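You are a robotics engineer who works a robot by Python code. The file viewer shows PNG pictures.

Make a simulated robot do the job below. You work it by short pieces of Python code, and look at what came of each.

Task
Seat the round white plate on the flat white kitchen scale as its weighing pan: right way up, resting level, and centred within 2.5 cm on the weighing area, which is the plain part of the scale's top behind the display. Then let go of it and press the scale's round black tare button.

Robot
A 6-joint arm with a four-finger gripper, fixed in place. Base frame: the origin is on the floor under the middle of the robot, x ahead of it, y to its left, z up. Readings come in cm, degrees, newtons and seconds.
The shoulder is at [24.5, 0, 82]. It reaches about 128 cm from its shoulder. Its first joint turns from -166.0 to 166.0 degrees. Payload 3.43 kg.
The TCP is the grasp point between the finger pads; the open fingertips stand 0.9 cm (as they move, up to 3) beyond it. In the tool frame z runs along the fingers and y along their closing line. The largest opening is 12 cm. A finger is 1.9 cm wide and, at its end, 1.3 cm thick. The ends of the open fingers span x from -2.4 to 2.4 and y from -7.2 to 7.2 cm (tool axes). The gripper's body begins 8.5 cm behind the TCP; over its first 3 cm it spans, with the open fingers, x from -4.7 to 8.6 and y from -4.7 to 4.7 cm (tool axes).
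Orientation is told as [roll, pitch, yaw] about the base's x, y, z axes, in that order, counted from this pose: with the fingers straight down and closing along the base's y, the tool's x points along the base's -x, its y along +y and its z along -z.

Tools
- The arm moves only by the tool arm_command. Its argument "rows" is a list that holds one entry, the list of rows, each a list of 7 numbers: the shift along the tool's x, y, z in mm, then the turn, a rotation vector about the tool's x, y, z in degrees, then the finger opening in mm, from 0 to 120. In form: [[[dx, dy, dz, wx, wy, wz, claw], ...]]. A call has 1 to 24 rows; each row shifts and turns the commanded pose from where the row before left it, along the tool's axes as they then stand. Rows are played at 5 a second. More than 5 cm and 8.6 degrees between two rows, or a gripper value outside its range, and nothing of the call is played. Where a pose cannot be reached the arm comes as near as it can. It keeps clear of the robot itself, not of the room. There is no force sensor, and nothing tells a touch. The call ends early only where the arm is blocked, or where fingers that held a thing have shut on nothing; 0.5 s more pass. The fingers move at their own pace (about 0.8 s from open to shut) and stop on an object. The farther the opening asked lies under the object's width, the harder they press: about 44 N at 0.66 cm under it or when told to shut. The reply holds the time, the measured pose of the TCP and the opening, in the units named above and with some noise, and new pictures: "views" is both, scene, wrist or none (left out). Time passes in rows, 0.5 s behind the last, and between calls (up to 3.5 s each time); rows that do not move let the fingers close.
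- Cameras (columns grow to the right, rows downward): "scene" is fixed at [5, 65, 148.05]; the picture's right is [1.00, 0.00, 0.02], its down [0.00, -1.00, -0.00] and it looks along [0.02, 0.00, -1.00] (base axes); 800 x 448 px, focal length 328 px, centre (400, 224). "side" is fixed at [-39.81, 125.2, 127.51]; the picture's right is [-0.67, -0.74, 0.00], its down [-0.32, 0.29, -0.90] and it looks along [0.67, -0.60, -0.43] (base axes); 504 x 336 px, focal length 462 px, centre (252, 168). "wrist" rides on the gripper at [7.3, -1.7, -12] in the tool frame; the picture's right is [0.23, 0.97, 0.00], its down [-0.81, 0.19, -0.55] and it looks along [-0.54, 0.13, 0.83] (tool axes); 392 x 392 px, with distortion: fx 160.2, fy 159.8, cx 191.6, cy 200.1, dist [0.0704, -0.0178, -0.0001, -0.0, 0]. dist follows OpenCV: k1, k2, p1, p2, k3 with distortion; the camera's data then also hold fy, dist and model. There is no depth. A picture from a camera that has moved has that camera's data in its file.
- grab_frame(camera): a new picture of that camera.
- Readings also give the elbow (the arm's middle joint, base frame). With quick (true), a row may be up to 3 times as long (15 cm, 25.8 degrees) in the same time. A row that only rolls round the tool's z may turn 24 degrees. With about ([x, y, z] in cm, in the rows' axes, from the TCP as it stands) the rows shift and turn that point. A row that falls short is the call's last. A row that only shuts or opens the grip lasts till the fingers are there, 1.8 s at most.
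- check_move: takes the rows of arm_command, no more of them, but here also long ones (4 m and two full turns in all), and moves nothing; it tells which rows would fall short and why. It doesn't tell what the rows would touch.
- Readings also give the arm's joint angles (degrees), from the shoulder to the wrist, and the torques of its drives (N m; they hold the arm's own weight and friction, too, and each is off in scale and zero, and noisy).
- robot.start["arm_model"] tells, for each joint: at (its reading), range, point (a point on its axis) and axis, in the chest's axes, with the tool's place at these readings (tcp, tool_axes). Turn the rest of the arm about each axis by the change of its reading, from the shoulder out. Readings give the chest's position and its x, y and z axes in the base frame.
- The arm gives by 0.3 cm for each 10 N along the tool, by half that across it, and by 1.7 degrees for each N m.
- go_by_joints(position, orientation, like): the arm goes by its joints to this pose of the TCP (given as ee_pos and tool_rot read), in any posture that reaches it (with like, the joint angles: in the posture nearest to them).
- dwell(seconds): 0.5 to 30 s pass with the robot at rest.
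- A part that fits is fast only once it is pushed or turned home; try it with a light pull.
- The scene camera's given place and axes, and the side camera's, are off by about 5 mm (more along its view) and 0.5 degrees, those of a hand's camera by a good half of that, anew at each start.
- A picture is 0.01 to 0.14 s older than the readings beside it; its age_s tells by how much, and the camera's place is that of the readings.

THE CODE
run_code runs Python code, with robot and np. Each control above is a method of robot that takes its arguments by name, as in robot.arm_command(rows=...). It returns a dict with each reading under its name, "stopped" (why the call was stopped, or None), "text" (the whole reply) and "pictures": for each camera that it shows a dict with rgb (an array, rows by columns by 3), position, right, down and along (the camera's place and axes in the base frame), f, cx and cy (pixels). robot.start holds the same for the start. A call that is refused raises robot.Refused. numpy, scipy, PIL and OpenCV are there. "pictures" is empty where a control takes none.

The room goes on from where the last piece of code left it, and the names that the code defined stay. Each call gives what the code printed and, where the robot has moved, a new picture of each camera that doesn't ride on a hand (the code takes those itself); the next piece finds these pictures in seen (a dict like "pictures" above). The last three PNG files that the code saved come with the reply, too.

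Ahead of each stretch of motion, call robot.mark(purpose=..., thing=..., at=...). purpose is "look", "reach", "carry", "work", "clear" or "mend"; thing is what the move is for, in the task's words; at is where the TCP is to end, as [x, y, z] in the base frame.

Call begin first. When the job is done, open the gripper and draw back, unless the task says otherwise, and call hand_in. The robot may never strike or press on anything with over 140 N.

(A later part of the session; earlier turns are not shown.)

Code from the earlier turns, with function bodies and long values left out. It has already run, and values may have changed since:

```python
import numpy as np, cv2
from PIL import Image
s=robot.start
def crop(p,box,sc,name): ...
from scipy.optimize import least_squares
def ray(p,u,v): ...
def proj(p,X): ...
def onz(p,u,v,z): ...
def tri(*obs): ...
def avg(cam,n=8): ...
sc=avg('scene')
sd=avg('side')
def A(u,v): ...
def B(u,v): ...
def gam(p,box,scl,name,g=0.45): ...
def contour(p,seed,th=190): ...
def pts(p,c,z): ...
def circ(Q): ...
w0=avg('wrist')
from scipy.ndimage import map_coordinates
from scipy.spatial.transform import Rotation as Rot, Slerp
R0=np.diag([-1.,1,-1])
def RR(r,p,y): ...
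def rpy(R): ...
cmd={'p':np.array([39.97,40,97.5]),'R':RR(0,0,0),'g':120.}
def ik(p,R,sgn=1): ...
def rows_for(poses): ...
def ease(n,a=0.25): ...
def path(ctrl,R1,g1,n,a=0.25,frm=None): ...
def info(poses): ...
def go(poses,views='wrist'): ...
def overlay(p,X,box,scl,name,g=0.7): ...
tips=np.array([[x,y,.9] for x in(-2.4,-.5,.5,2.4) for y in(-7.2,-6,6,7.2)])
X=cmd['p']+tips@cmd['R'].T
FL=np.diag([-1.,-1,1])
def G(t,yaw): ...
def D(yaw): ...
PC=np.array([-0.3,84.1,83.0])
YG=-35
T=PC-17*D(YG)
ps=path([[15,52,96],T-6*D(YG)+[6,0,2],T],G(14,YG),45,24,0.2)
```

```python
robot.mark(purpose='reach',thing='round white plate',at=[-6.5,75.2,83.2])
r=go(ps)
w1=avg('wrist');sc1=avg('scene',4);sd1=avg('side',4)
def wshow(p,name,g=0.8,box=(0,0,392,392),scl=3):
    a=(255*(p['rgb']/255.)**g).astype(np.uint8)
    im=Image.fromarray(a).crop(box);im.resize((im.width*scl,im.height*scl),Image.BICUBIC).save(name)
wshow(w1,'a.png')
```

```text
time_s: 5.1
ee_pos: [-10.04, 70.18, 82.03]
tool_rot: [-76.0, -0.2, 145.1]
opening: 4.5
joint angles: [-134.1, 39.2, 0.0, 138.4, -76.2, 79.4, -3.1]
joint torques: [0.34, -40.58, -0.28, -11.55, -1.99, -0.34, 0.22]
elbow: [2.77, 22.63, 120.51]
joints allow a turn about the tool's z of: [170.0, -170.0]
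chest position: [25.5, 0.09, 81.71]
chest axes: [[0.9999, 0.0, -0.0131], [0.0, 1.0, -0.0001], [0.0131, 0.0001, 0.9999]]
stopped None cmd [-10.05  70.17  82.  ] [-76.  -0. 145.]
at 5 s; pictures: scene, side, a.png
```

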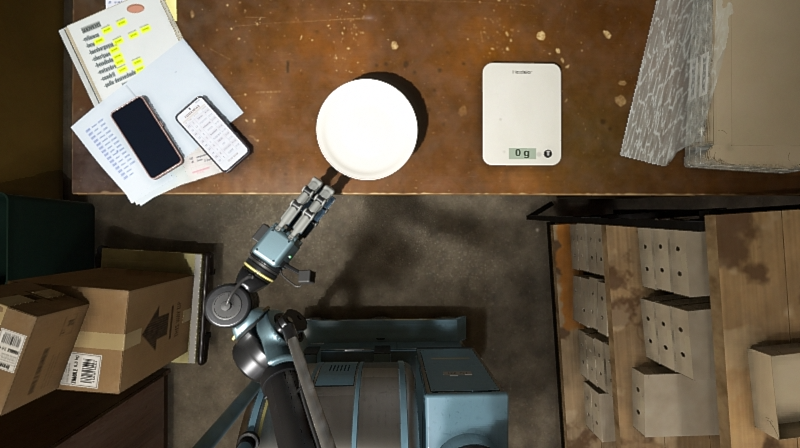

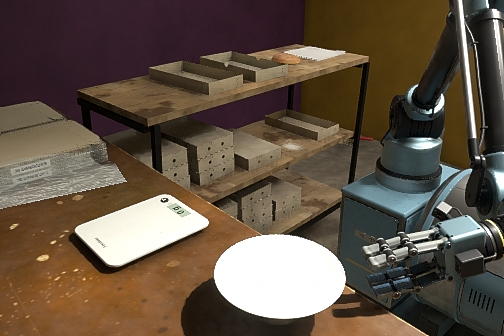

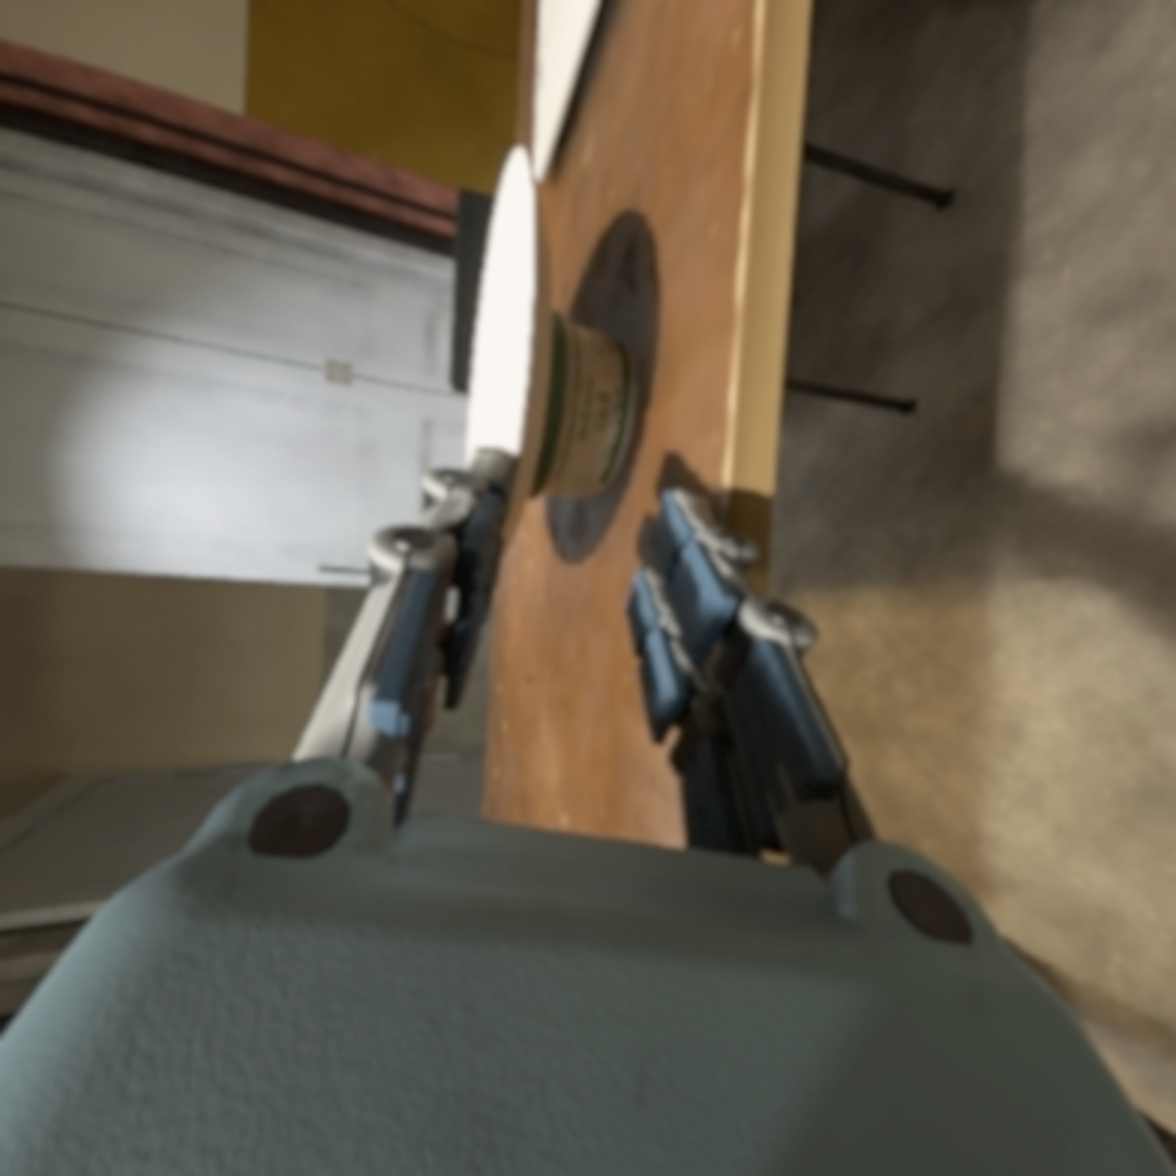

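```python
def rect(p,C,W=24,z0=74,z1=86,ppc=50,g=0.8,grid=True):
    # image resampled on the vertical plane through C that faces the camera
    d=np.array(C,float)-p['position'];d[2]=0;d/=np.linalg.norm(d);e=np.array([d[1],-d[0],0])
    a=(np.arange(int(W*ppc))+.5)/ppc-W/2;z=z1-(np.arange(int((z1-z0)*ppc))+.5)/ppc
    Aa,Z=np.meshgrid(a,z);X=np.stack([C[0]+Aa*e[0],C[1]+Aa*e[1],Z],-1)
    uv=proj(p,X.reshape(-1,3)).reshape(*Z.shape,2).astype(np.float32)
    src=p.get('f32',p['rgb']).astype(np.float32)
    im=cv2.remap(src,uv[...,0],uv[...,1],cv2.INTER_CUBIC).clip(0,255)
    im=(255*(im/255)**g).astype(np.uint8)
    def to(Y):
        Y=np.atleast_2d(Y);o=p['position'];t=((np.array(C)-o)@d)/((Y-o)@d);Q=o+(Y-o)*t[:,None]
        return np.stack([((Q-C)@e+W/2)*ppc,(z1-Q[:,2])*ppc],1)
    return im,to
def ring(c,r,z,n=120):
    a=np.linspace(0,2*np.pi,n,endpoint=False);return np.stack([c[0]+r*np.cos(a),c[1]+r*np.sin(a),0*a+z],1)
def dots(im,uv,col):
    for u,v in uv: cv2.circle(im,(int(round(u)),int(round(v))),1,col,-1)
im,to=rect(w1,PC,W=26,ppc=55)
Image.fromarray(im).save('a.png')
im=im.copy();dots(im,to(ring(PC,10,83)),(255,0,0));dots(im,to(ring(PC,3.87,76.05)),(255,0,0))
Image.fromarray(im).save('b.png')
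tips=np.array([[x,y,z] for x in(-2.4,2.4) for y in(-3.55,-2.25,2.25,3.55) for z in (3,)])
overlay(sd1,cmd['p']+tips@cmd['R'].T,(330,200,504,320),7,'c.png')
print(w1['position'])
```

```text
[-10.56  56.89  86.6 ]
at 5 s; pictures: a.png, b.png, c.png
```

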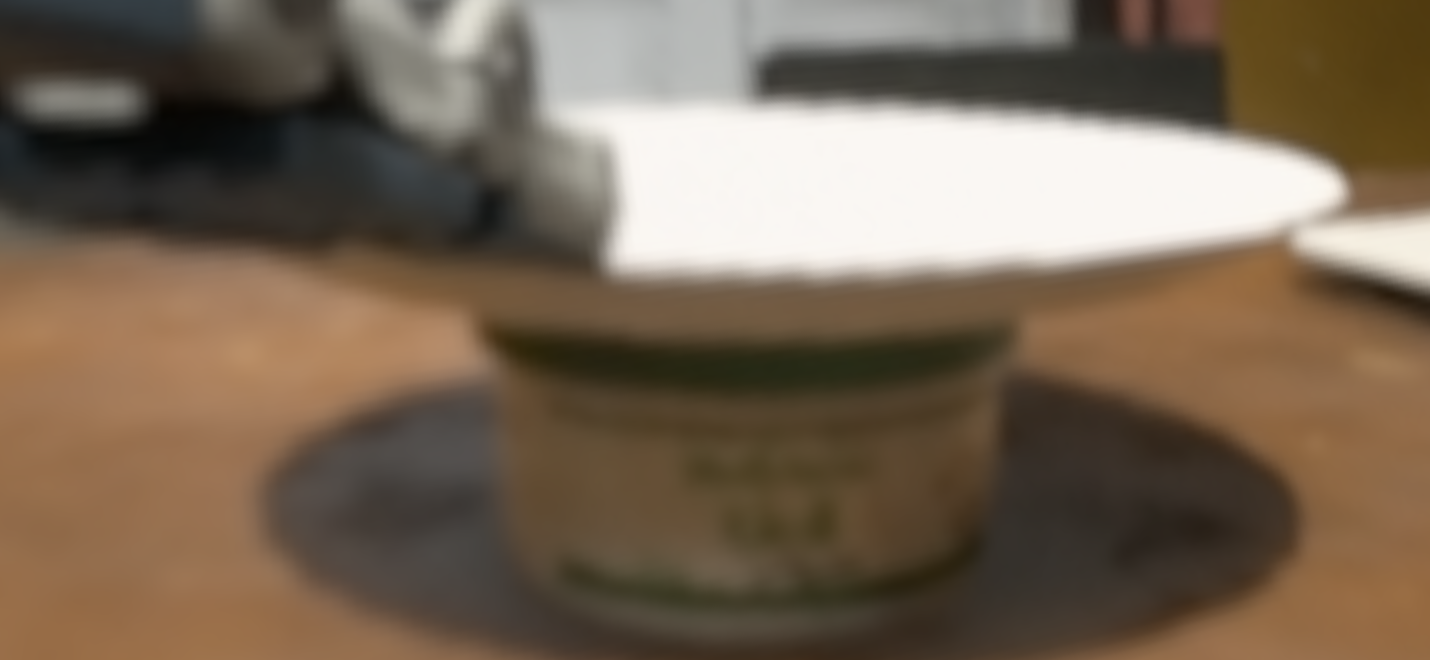

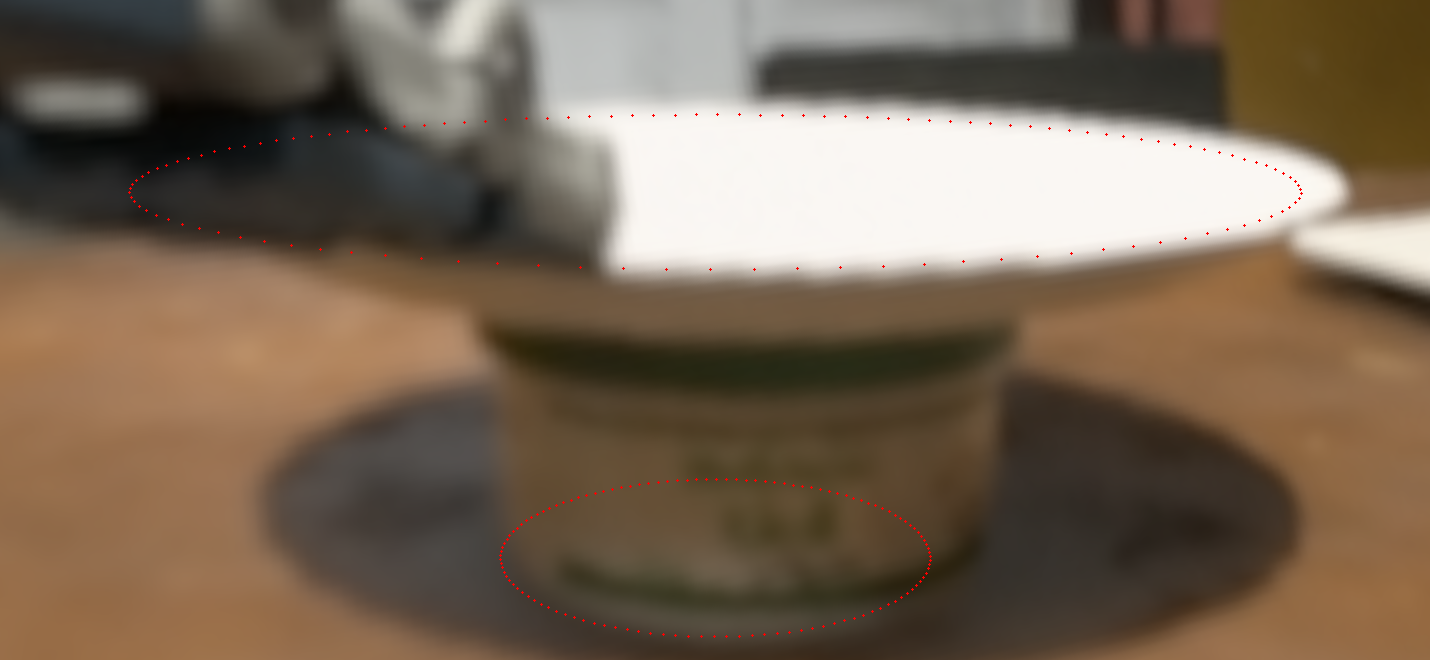

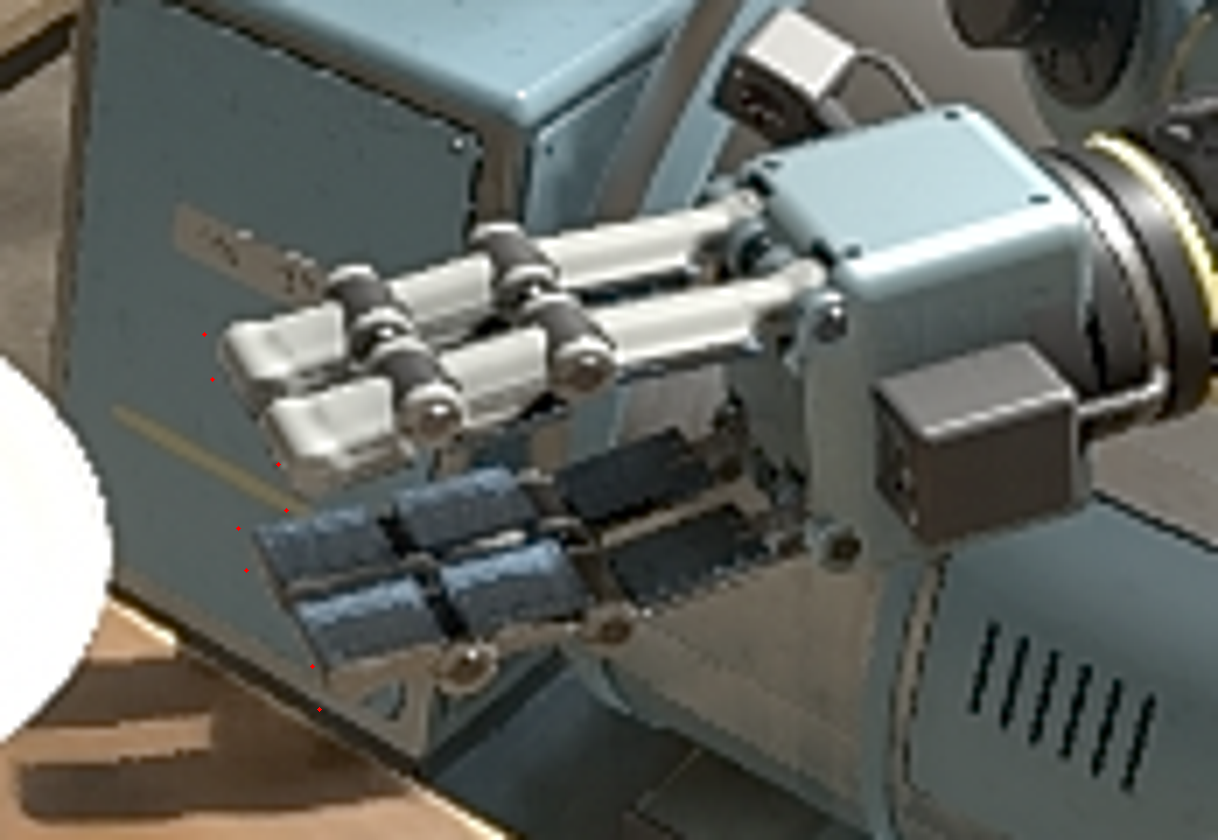

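```python
w1=avg('wrist',24)
PCw=PC+np.array([0.52,-0.2,0])
im,to=rect(w1,PCw,W=24,z0=78,z1=85,ppc=60,g=1)
f=im.astype(float);e1=((f-[70,45,25])*3.2).clip(0,255).astype(np.uint8)
rat=((f[...,0]-f[...,2])-20)*3.2;e2=np.repeat(rat.clip(0,255).astype(np.uint8)[...,None],3,2)
Image.fromarray(np.vstack([e1,e2])).save('a.png')
tips=np.array([[x,y,z] for x in(-2.4,-.5,.5,2.4) for y in(-3.5,-2.25,2.25,3.5) for z in (2.7,)])
overlay(sc1,cmd['p']+tips@cmd['R'].T,(260,150,360,250),10,'b.png')
overlay(w1,cmd['p']+tips@cmd['R'].T,(110,120,290,270),7,'c.png')
```

```text
at 5 s; pictures: a.png, b.png, c.png
```

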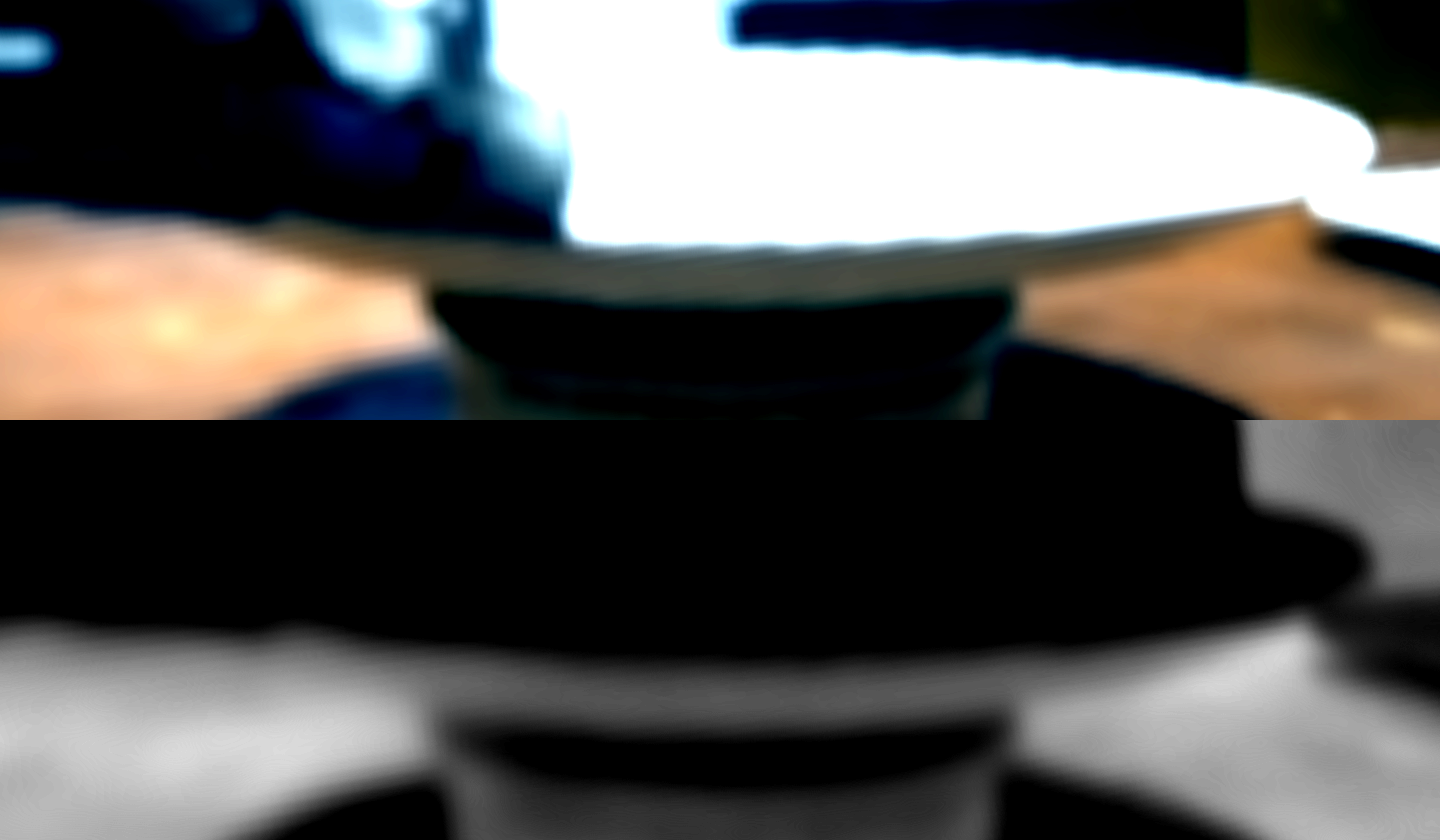

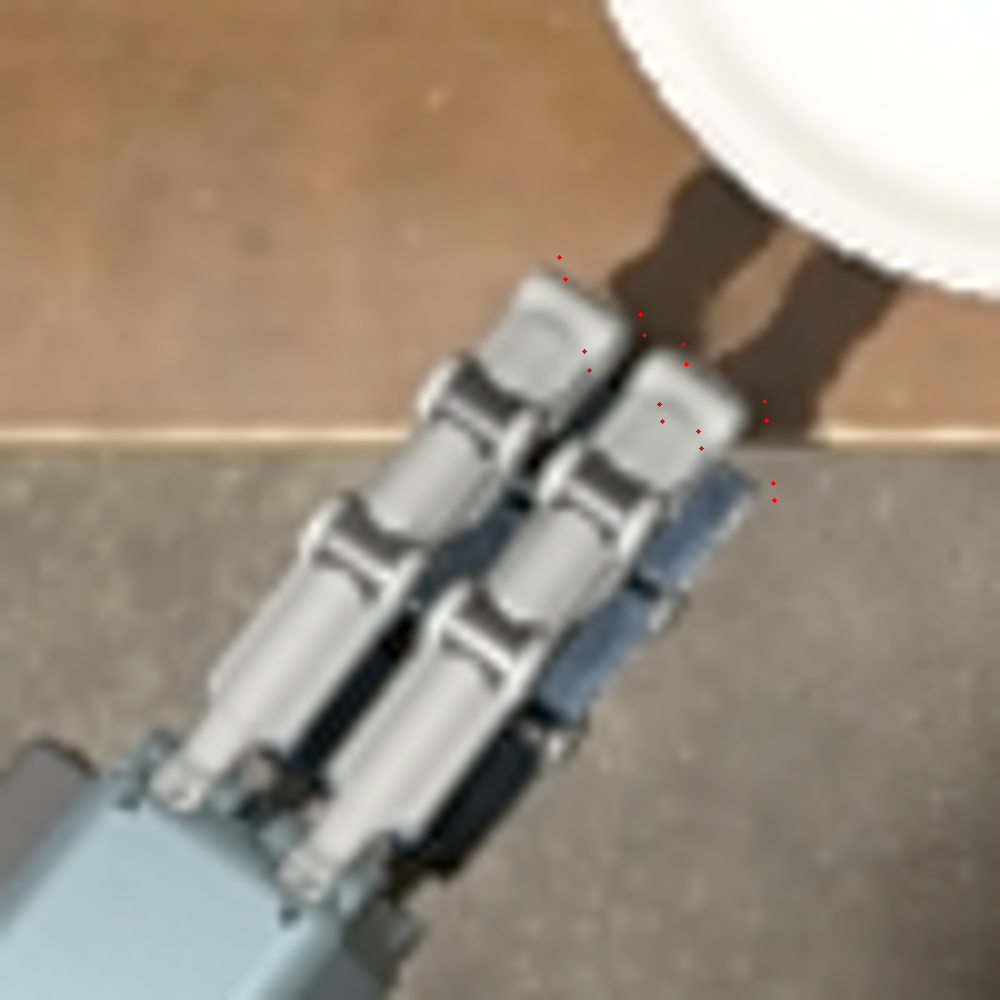

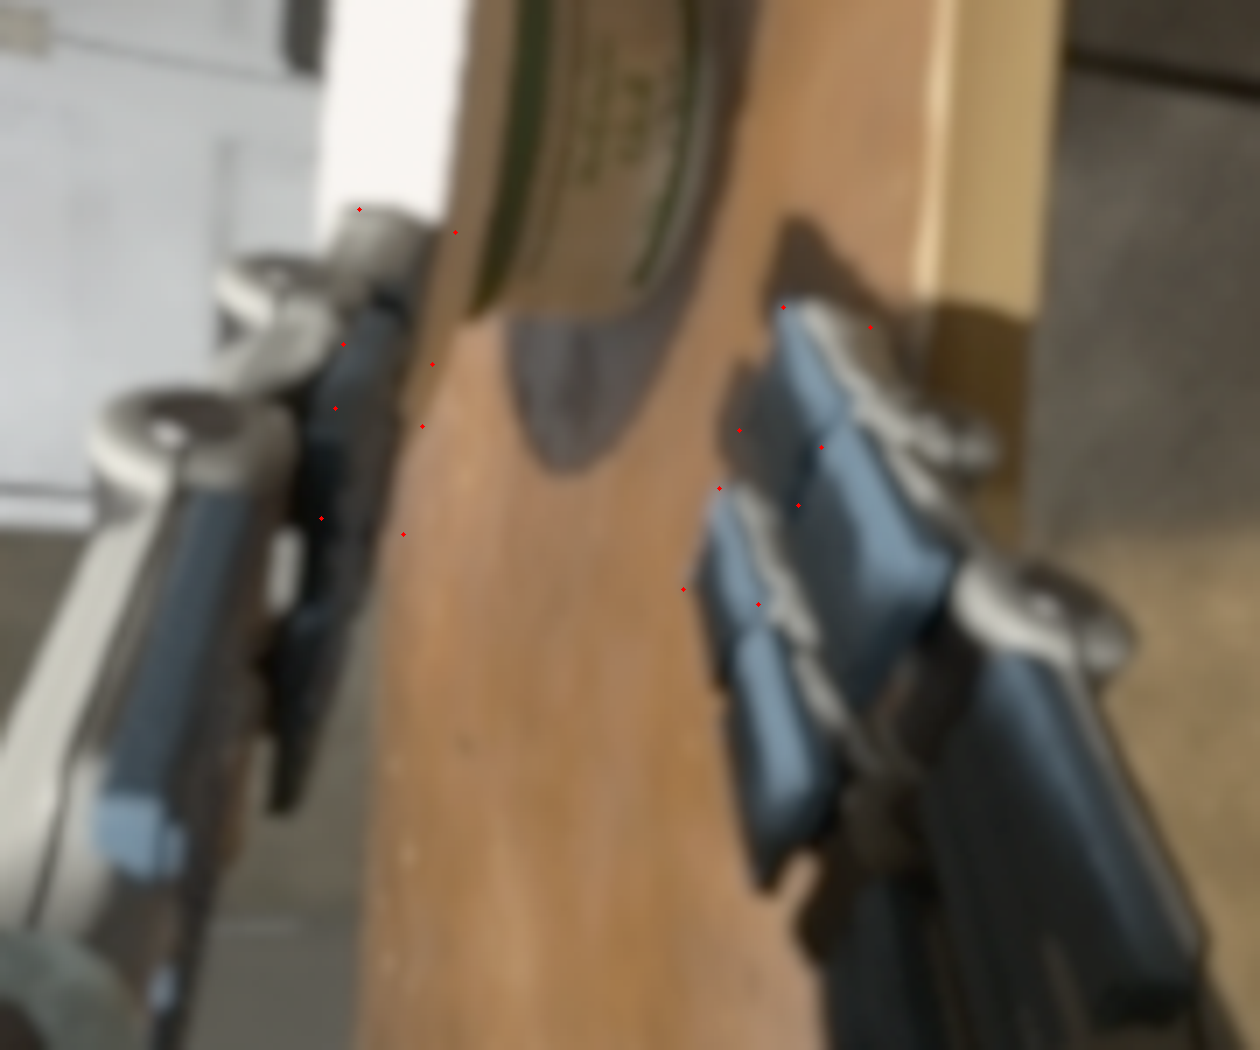

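```python
PC=np.array([-0.05,84.0,83.0])
def at(rr,z): 
    q=PC-rr*D(YG);q[2]=z;return q
T=at(10.2,82.95)
ps=path([at(14.5,84.5),T],G(21,YG),28,8,0.3)
for q,Q,g in ps:
    u=q+Q@[0,-g/20,2.8];l=q+Q@[0,g/20,2.8]
    print(np.hypot(*(u-PC)[:2]).round(1),u[2].round(1),np.hypot(*(l-PC)[:2]).round(1),l[2].round(1))
robot.mark(purpose='reach',thing='round white plate',at=T.round(1).tolist())
r=go(ps)
w2=avg('wrist',12);sc2=avg('scene',4);sd2=avg('side',4)
wshow(w2,'a.png',box=(90,0,290,300),scl=4)
tips=np.array([[x,y,z] for x in(-2.4,2.4) for y in(-1.4,1.4) for z in (2.75,)])
overlay(sd2,cmd['p']+tips@cmd['R'].T,(270,200,444,320),7,'b.png')
overlay(sc2,cmd['p']+tips@cmd['R'].T,(290,120,390,220),9,'c.png',1.2)
```

```text
13.6 83.6 14.7 79.3
13.0 84.0 14.1 79.9
12.0 84.3 13.1 80.5
10.8 84.4 11.9 80.9
9.6 84.2 10.7 81.0
8.3 83.8 9.3 80.9
7.4 83.4 8.4 80.7
7.1 83.3 8.1 80.6
time_s: 7.7
ee_pos: [-5.98, 75.58, 83.03]
tool_rot: [-69.4, 0.1, 144.9]
opening: 2.88
joint angles: [-128.2, 37.4, 0.0, 133.1, -69.1, 74.7, -6.5]
joint torques: [0.45, -40.86, -0.35, -12.57, -1.92, -0.35, 0.16]
elbow: [5.77, 23.83, 121.71]
joints allow a turn about the tool's z of: [170.0, -160.0]
chest position: [25.5, 0.09, 81.71]
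chest axes: [[0.9999, 0.0, -0.0131], [0.0, 1.0, -0.0001], [0.0131, 0.0001, 0.9999]]
stopped None cmd [-5.9  75.64 82.95] [-69.   0. 145.]
at 8 s; pictures: scene, side, a.png, b.png, c.png
```

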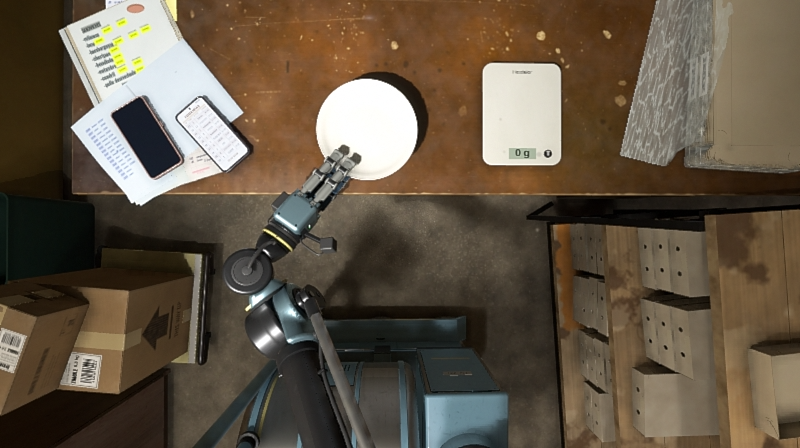

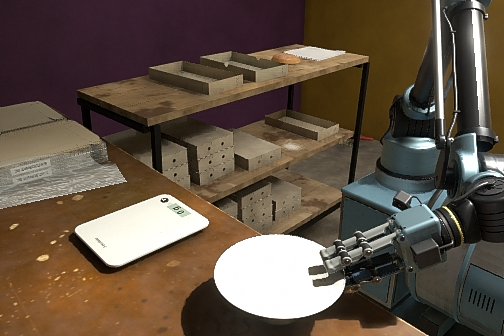

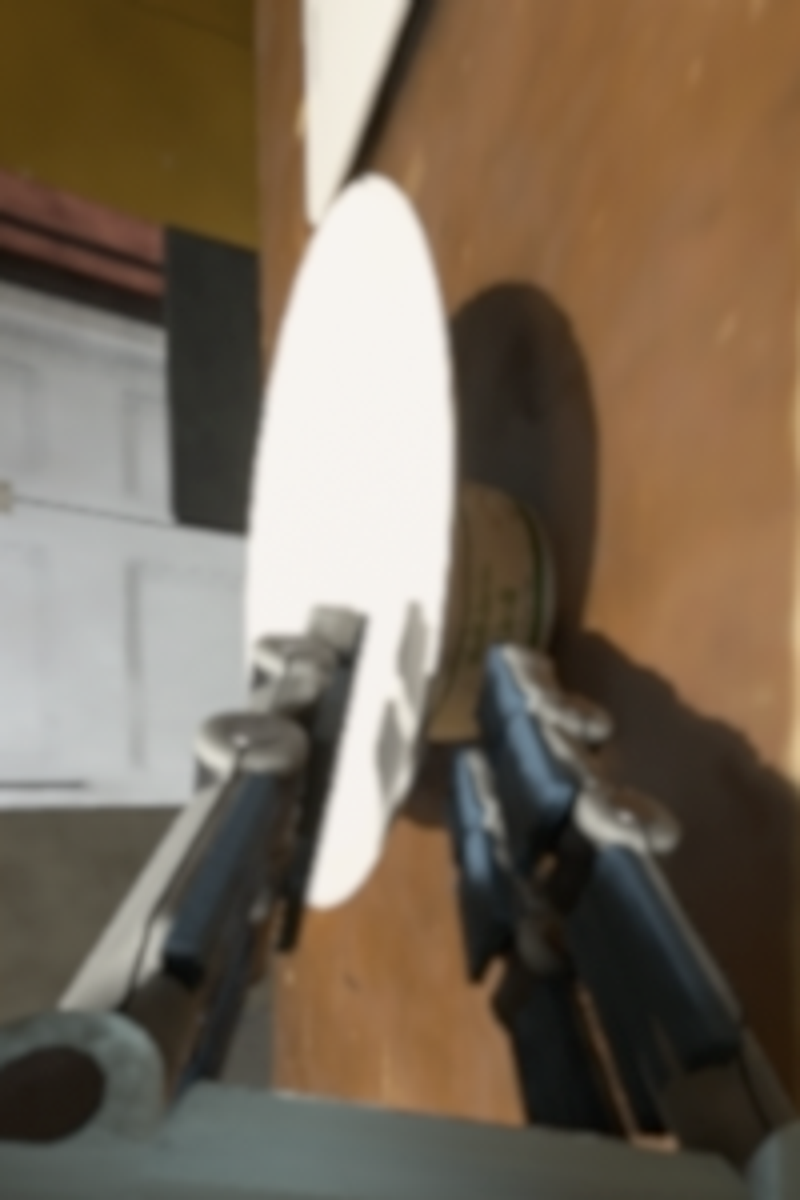

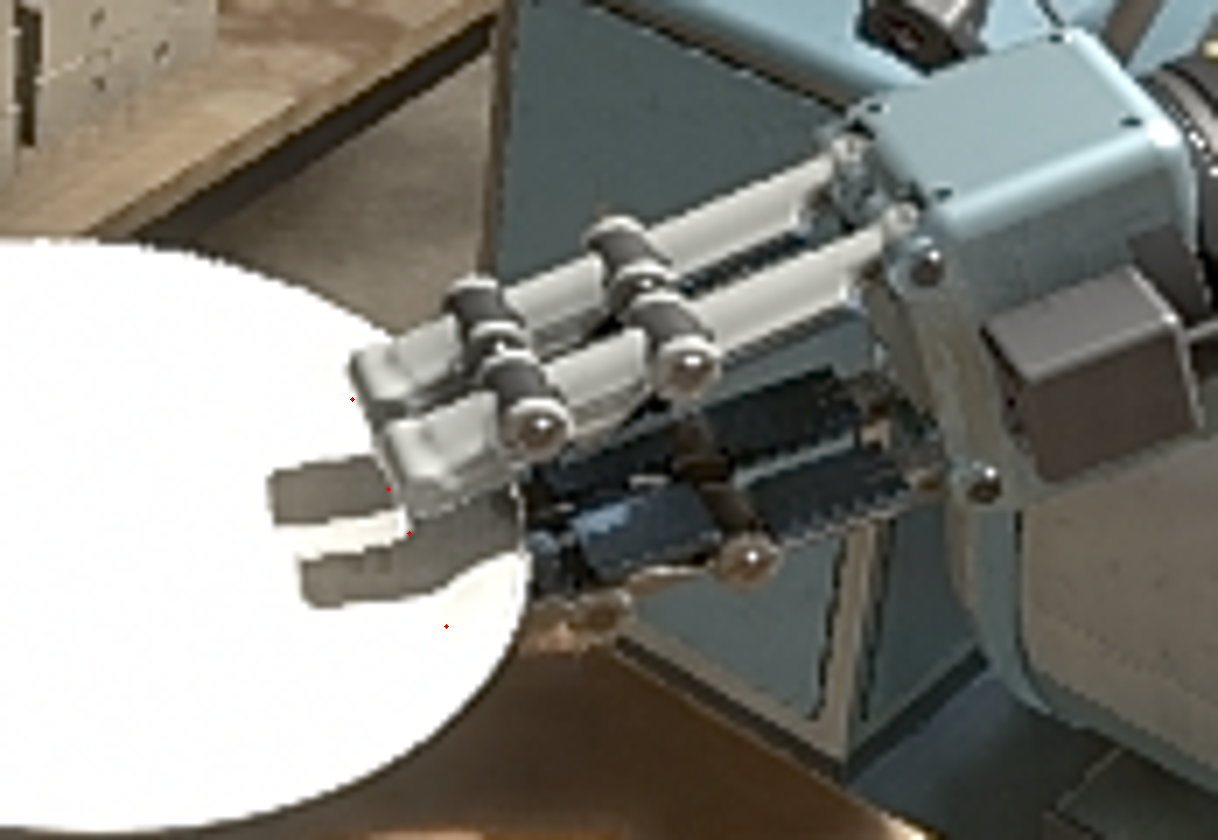

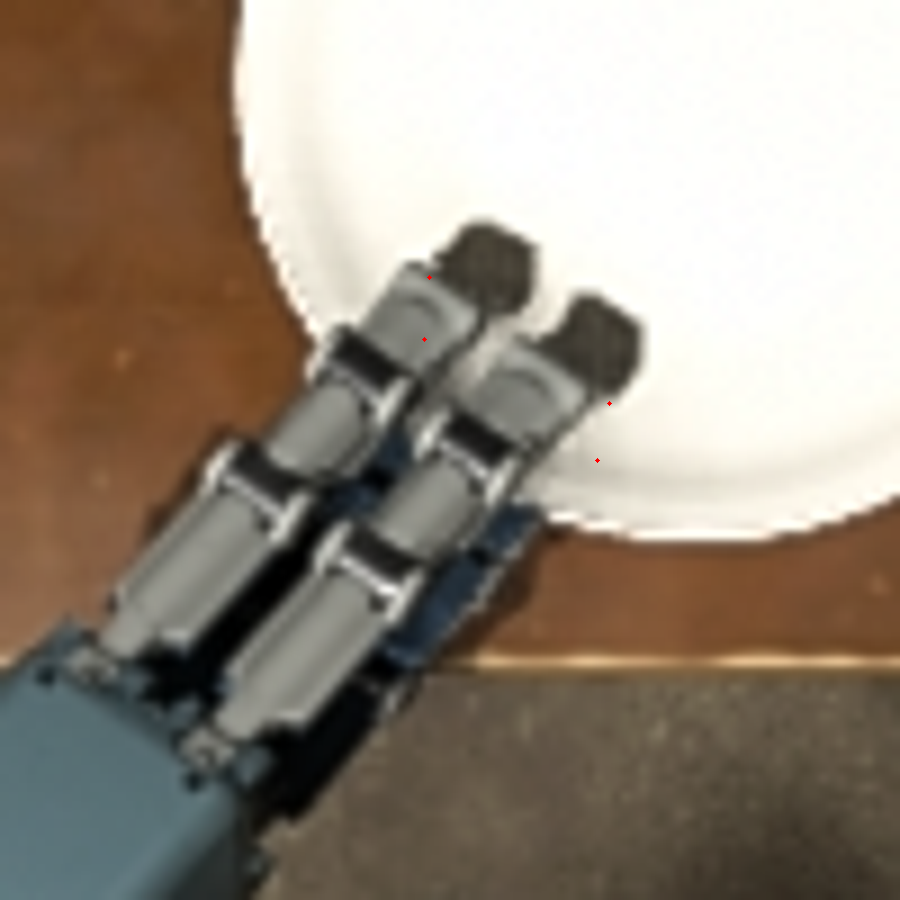

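```python
def Rof(r): return RR(*r['tool_rot'])
def rimpts(q,n=180):
    c=np.array(q[:3]);Rm=Rot.from_rotvec(np.radians([q[3],q[4],0])).as_matrix()
    return c+ring([0,0],10.0,0,n)@Rm.T
def edges(p,q,rng=5,minstep=45):
    uv=proj(p,rimpts(q));cen=uv.mean(0);g=p.get('f32',p['rgb']).astype(float)[:,:,2];out=[]
    for i in range(len(uv)):
        t=uv[(i+1)%len(uv)]-uv[i-1];nn=np.array([t[1],-t[0]]);nn/=np.linalg.norm(nn)
        if nn@(uv[i]-cen)<0: nn=-nn
        ss=np.arange(-rng,rng+.01,.1);L=uv[i]+ss[:,None]*nn
        if L.min()<1 or L[:,0].max()>g.shape[1]-2 or L[:,1].max()>g.shape[0]-2: continue
        v=map_coordinates(g,[L[:,1],L[:,0]],order=1)
        hi=v[:10].mean();lo=v[-10:].mean()
        if hi<205 or hi-lo<minstep: continue
        k=np.argmax(v<(hi+lo)/2);out.append(L[k])
    return np.array(out)
def resid(p,q,E):
    uv=proj(p,rimpts(q,720));d=np.linalg.norm(E[:,None]-uv[None],axis=2);i=d.argmin(1)
    t=uv[(i+1)%720]-uv[i-1];nn=np.stack([t[:,1],-t[:,0]],1);nn/=np.linalg.norm(nn,axis=1)[:,None]
    nn*=np.sign(((uv[i]-uv.mean(0))*nn).sum(1))[:,None]
    return ((E-uv[i])*nn).sum(1)
def fitrim(cams,q0,rng=5,it=2,bias=None):
    q=np.array(q0,float);bias=bias or [0]*len(cams)
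    for _ in range(it):
        Es=[edges(p,q,rng) for p in cams]
        rr=least_squares(lambda x:np.concatenate([resid(p,x,E)-b for p,E,b in zip(cams,Es,bias)]),q,loss='soft_l1',f_scale=0.3);q=rr.x
    return q,[len(E) for E in Es],np.median(abs(rr.fun)).round(2)
np.set_printoptions(precision=2,suppress=True)
q0=[*PC,0,0]
print('wrist',fitrim([w2],q0));print('wrist b',fitrim([w2],q0,bias=[0.8]));print('w1w2',fitrim([w1,w2],q0,bias=[.8,.8]))
print('fixed',fitrim([sc2,sd2],q0))
qq=fitrim([sc2,sd2,w2],q0,bias=[0,0,.8]);print('all',qq)
Rm=Rof(r);pm=np.array(r['ee_pos'])
X=(rimpts(qq[0])-pm)@Rm;print(X[(abs(X[:,0])<2.5)&(X[:,2]<5)])
r_pre=r
```

```text
wrist (array([ 0.03, 83.64, 83.08,  0.66, -0.17]), [116], np.float64(0.09))
wrist b (array([ 0.11, 83.8 , 82.98,  0.19, -0.04]), [114], np.float64(0.1))
w1w2 (array([ 0.07, 83.71, 83.05,  0.02, -0.07]), [98, 113], np.float64(0.32))
fixed (array([-0.27, 83.92, 83.09, -0.49, -0.06]), [158, 154], np.float64(0.4))
all (array([-0.11, 83.85, 82.96,  0.04, -0.55]), [159, 154, 116], np.float64(0.39))
[[-2.19 -0.    0.42]
 [-1.84  0.02  0.35]
 [-1.5   0.04  0.29]
 [-1.16  0.06  0.25]
 [-0.81  0.07  0.21]
 [-0.46  0.08  0.19]
 [-0.11  0.08  0.18]
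 [ 0.24  0.08  0.18]
 [ 0.59  0.07  0.19]
 [ 0.94  0.06  0.21]
 [ 1.28  0.04  0.25]
 [ 1.63  0.02  0.29]
 [ 1.97  0.    0.35]
 [ 2.31 -0.03  0.42]]
at 8 s; pictures: none, as the robot has not moved
```

```python
T=cmd['p']+cmd['R']@[0,0.2,0]
r=go([(T,cmd['R'],16.),(T,cmd['R'],0.),(T,cmd['R'],0.)])
def look(n=8):
    return avg('wrist',n),avg('scene',3),avg('side',3)
w3,sc3,sd3=look()
print('wrist b',fitrim([w3],q0,bias=[0.8],it=3));print('fixed',fitrim([sc3,sd3],q0,it=3))
wshow(w3,'a.png',box=(90,0,290,300),scl=4)
wshow(sd3,'b.png',box=(200,200,444,336),scl=5)
r_grip=r
```

```text
time_s: 8.6
ee_pos: [-6.1, 75.66, 82.75]
tool_rot: [-68.8, -0.1, 144.8]
opening: 0.59
joint angles: [-128.1, 37.4, 0.0, 133.1, -68.4, 74.6, -6.6]
joint torques: [0.4, -39.88, -0.36, -12.4, -2.07, -0.29, 0.28]
elbow: [5.77, 23.83, 121.71]
joints allow a turn about the tool's z of: [170.0, -160.0]
chest position: [25.5, 0.09, 81.71]
chest axes: [[0.9999, 0.0, -0.0131], [0.0, 1.0, -0.0001], [0.0131, 0.0001, 0.9999]]
stopped None cmd [-5.94 75.59 82.76] [-69.   0. 145.]
wrist b (array([-0.01, 83.61, 83.11,  1.04, -0.78]), [117], np.float64(0.1))
fixed (array([-0.25, 83.86, 83.19,  0.82, -0.58]), [160, 158], np.float64(0.4))
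at 9 s; pictures: scene, side, a.png, b.png
```

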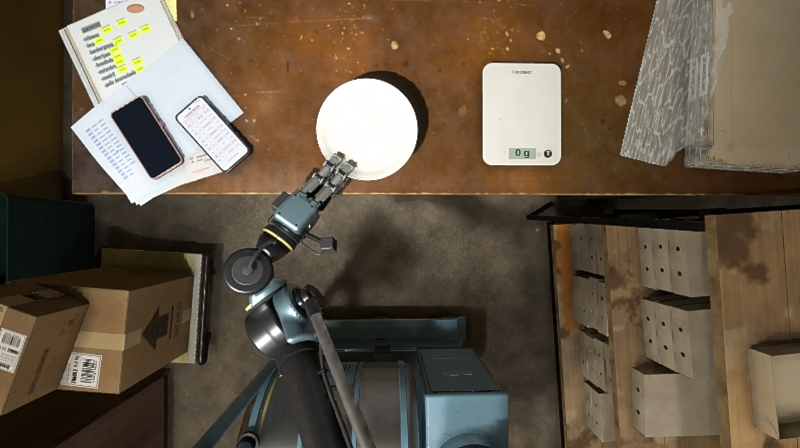

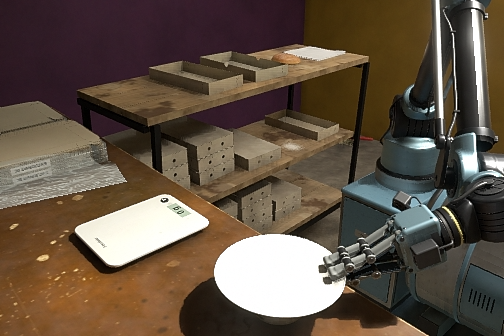

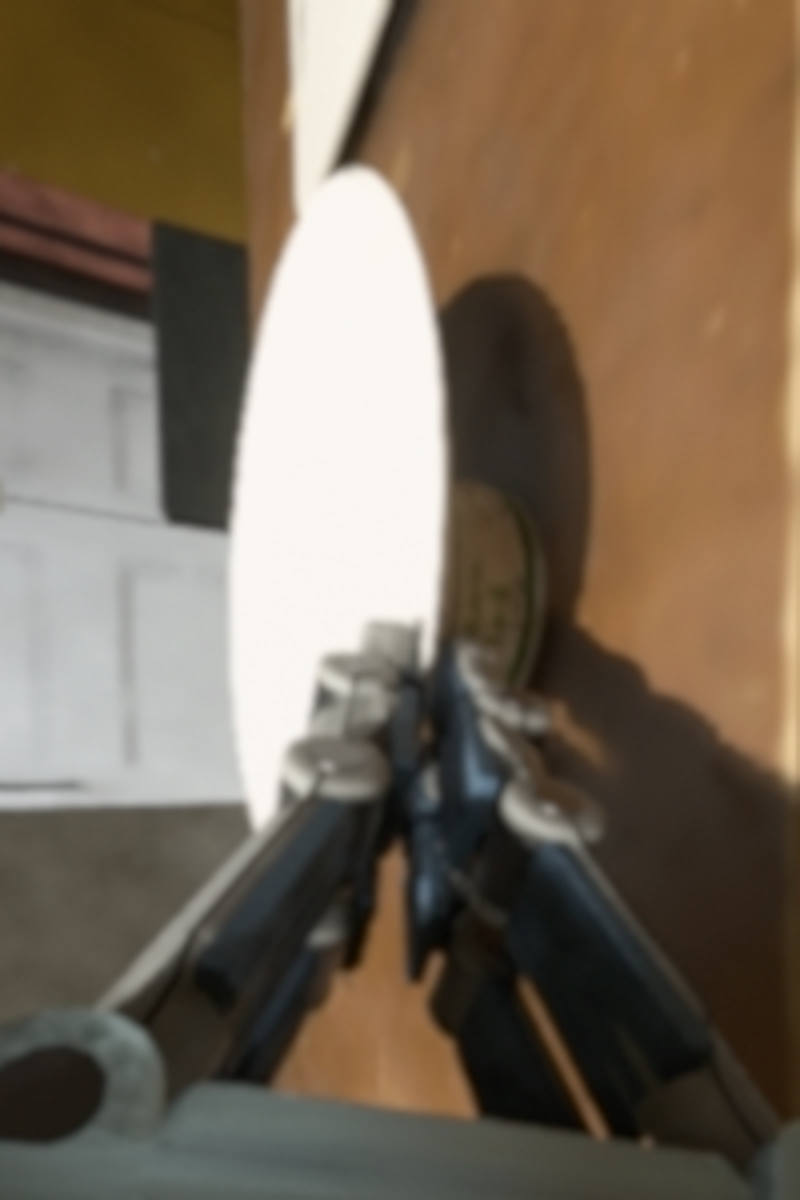

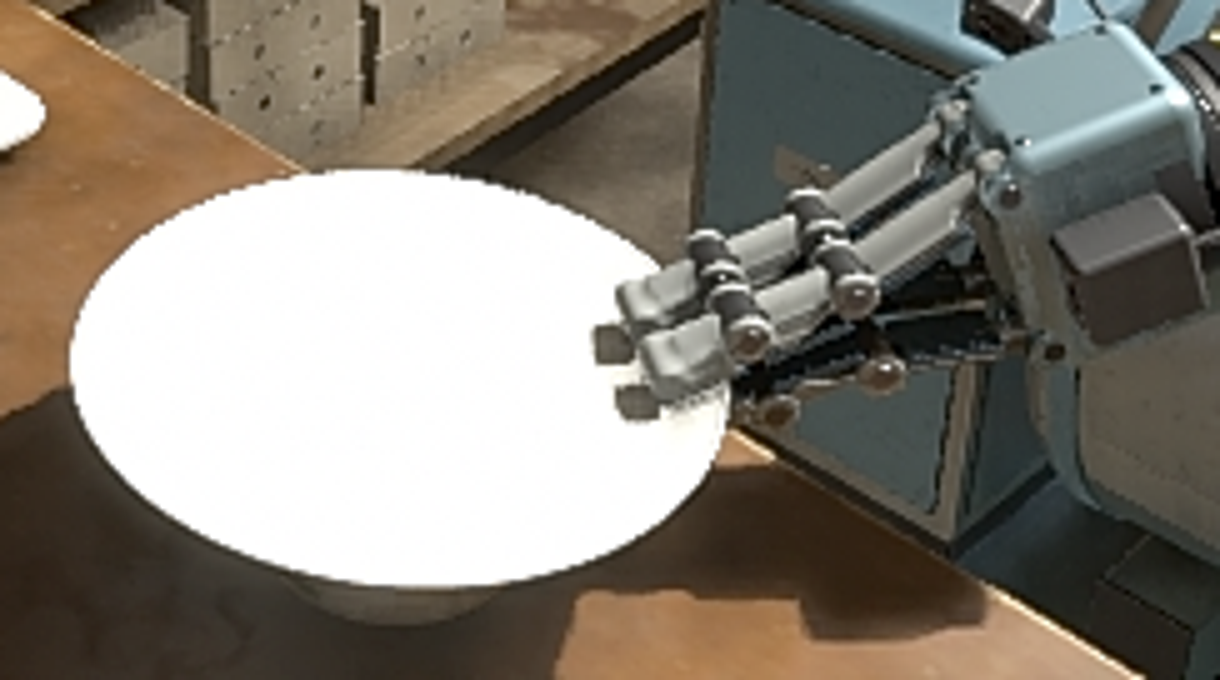

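```python
pc_tool=cmd['R'].T@(np.array([-0.05,83.8,83.1])-cmd['p']);print(pc_tool)
SC=np.array([32.7,91.1])
Rf=G(21,-90)
Th=np.array([SC[0]-1.0,SC[1]+0.3,79.95+2.6])-Rf@pc_tool
robot.mark(purpose='carry',thing='round white plate',at=(Th-[0,0,2.6]).round(1).tolist())
lift=path([cmd['p']+[0,0,2.5],cmd['p']+[0.3,0.2,4]],cmd['R'],0,6,0.3)
ps=path([lift[-1][0]+[4,4,1.5],Th+[-6,-1,5.5],Th],Rf,0,20,0.3,frm=dict(p=lift[-1][0],R=cmd['R'],g=0))
info(lift[-1:]+ps)
r=go(lift)
w4=avg('wrist',4);q=fitrim([w4],[*(cmd['p']+cmd['R']@pc_tool),0,0],bias=[0.8],it=3);print(q)
wshow(w4,'a.png',box=(90,0,290,300),scl=3)
if r['opening']>0.35 and q[1][0]>90 and np.hypot(*q[0][3:])<4:
    r=go(ps)
    w5,sc5,sd5=look()
    q1=[*(cmd['p']+cmd['R']@pc_tool),0,0]
    print(q1,'wrist b',fitrim([w5],q1,bias=[0.8],it=3));print('fixed',fitrim([sc5,sd5],q1,it=3))
    wshow(w5,'b.png')
    wshow(sd5,'c.png',box=(50,130,350,336),scl=4)
```

```text
[ 0.11 -3.94  9.32]
n 21 max step 40.2 3.9
every row is in reach
time_s: 10.1
ee_pos: [-5.82, 75.79, 86.68]
tool_rot: [-68.9, -0.2, 145.0]
opening: 0.59
joint angles: [-127.9, 34.5, 0.0, 129.0, -68.5, 74.3, -6.5]
joint torques: [0.6, -40.33, -0.34, -14.57, -3.05, -0.47, 0.19]
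elbow: [7.46, 21.98, 123.32]
joints allow a turn about the tool's z of: [170.0, -160.0]
chest position: [25.5, 0.09, 81.71]
chest axes: [[0.9999, 0.0, -0.0131], [0.0, 1.0, -0.0002], [0.0131, 0.0002, 0.9999]]
stopped None cmd [-5.64 75.79 86.76] [-69.   0. 145.]
(array([ 0.34, 83.73, 87.14,  1.29, -0.6 ]), [116], np.float64(0.1))
time_s: 14.6
ee_pos: [21.5, 91.49, 82.14]
tool_rot: [-68.9, -0.3, 90.4]
opening: 0.59
joint angles: [-106.4, 61.2, 0.0, 109.8, -68.9, 105.0, 6.0]
joint torques: [0.47, -54.91, -0.43, -15.68, -2.97, 0.03, 0.13]
elbow: [12.25, 41.84, 105.9]
joints allow a turn about the tool's z of: [160.0, -170.0]
chest position: [25.51, 0.1, 81.71]
chest axes: [[0.9999, 0.0, -0.0132], [0.0, 1.0, -0.0002], [0.0132, 0.0002, 0.9999]]
stopped None cmd [21.59 91.51 82.21] [-69.   0.  90.]
[np.float64(31.699999999999996), np.float64(91.4), np.float64(82.55), 0, 0] wrist b (array([31.36, 91.29, 82.66,  0.58, -1.16]), [77], np.float64(0.1))
fixed (array([31.56, 91.34, 82.59, -0.23, -1.09]), [103, 151], np.float64(0.49))
at 15 s; pictures: scene, side, a.png, b.png, c.png
```

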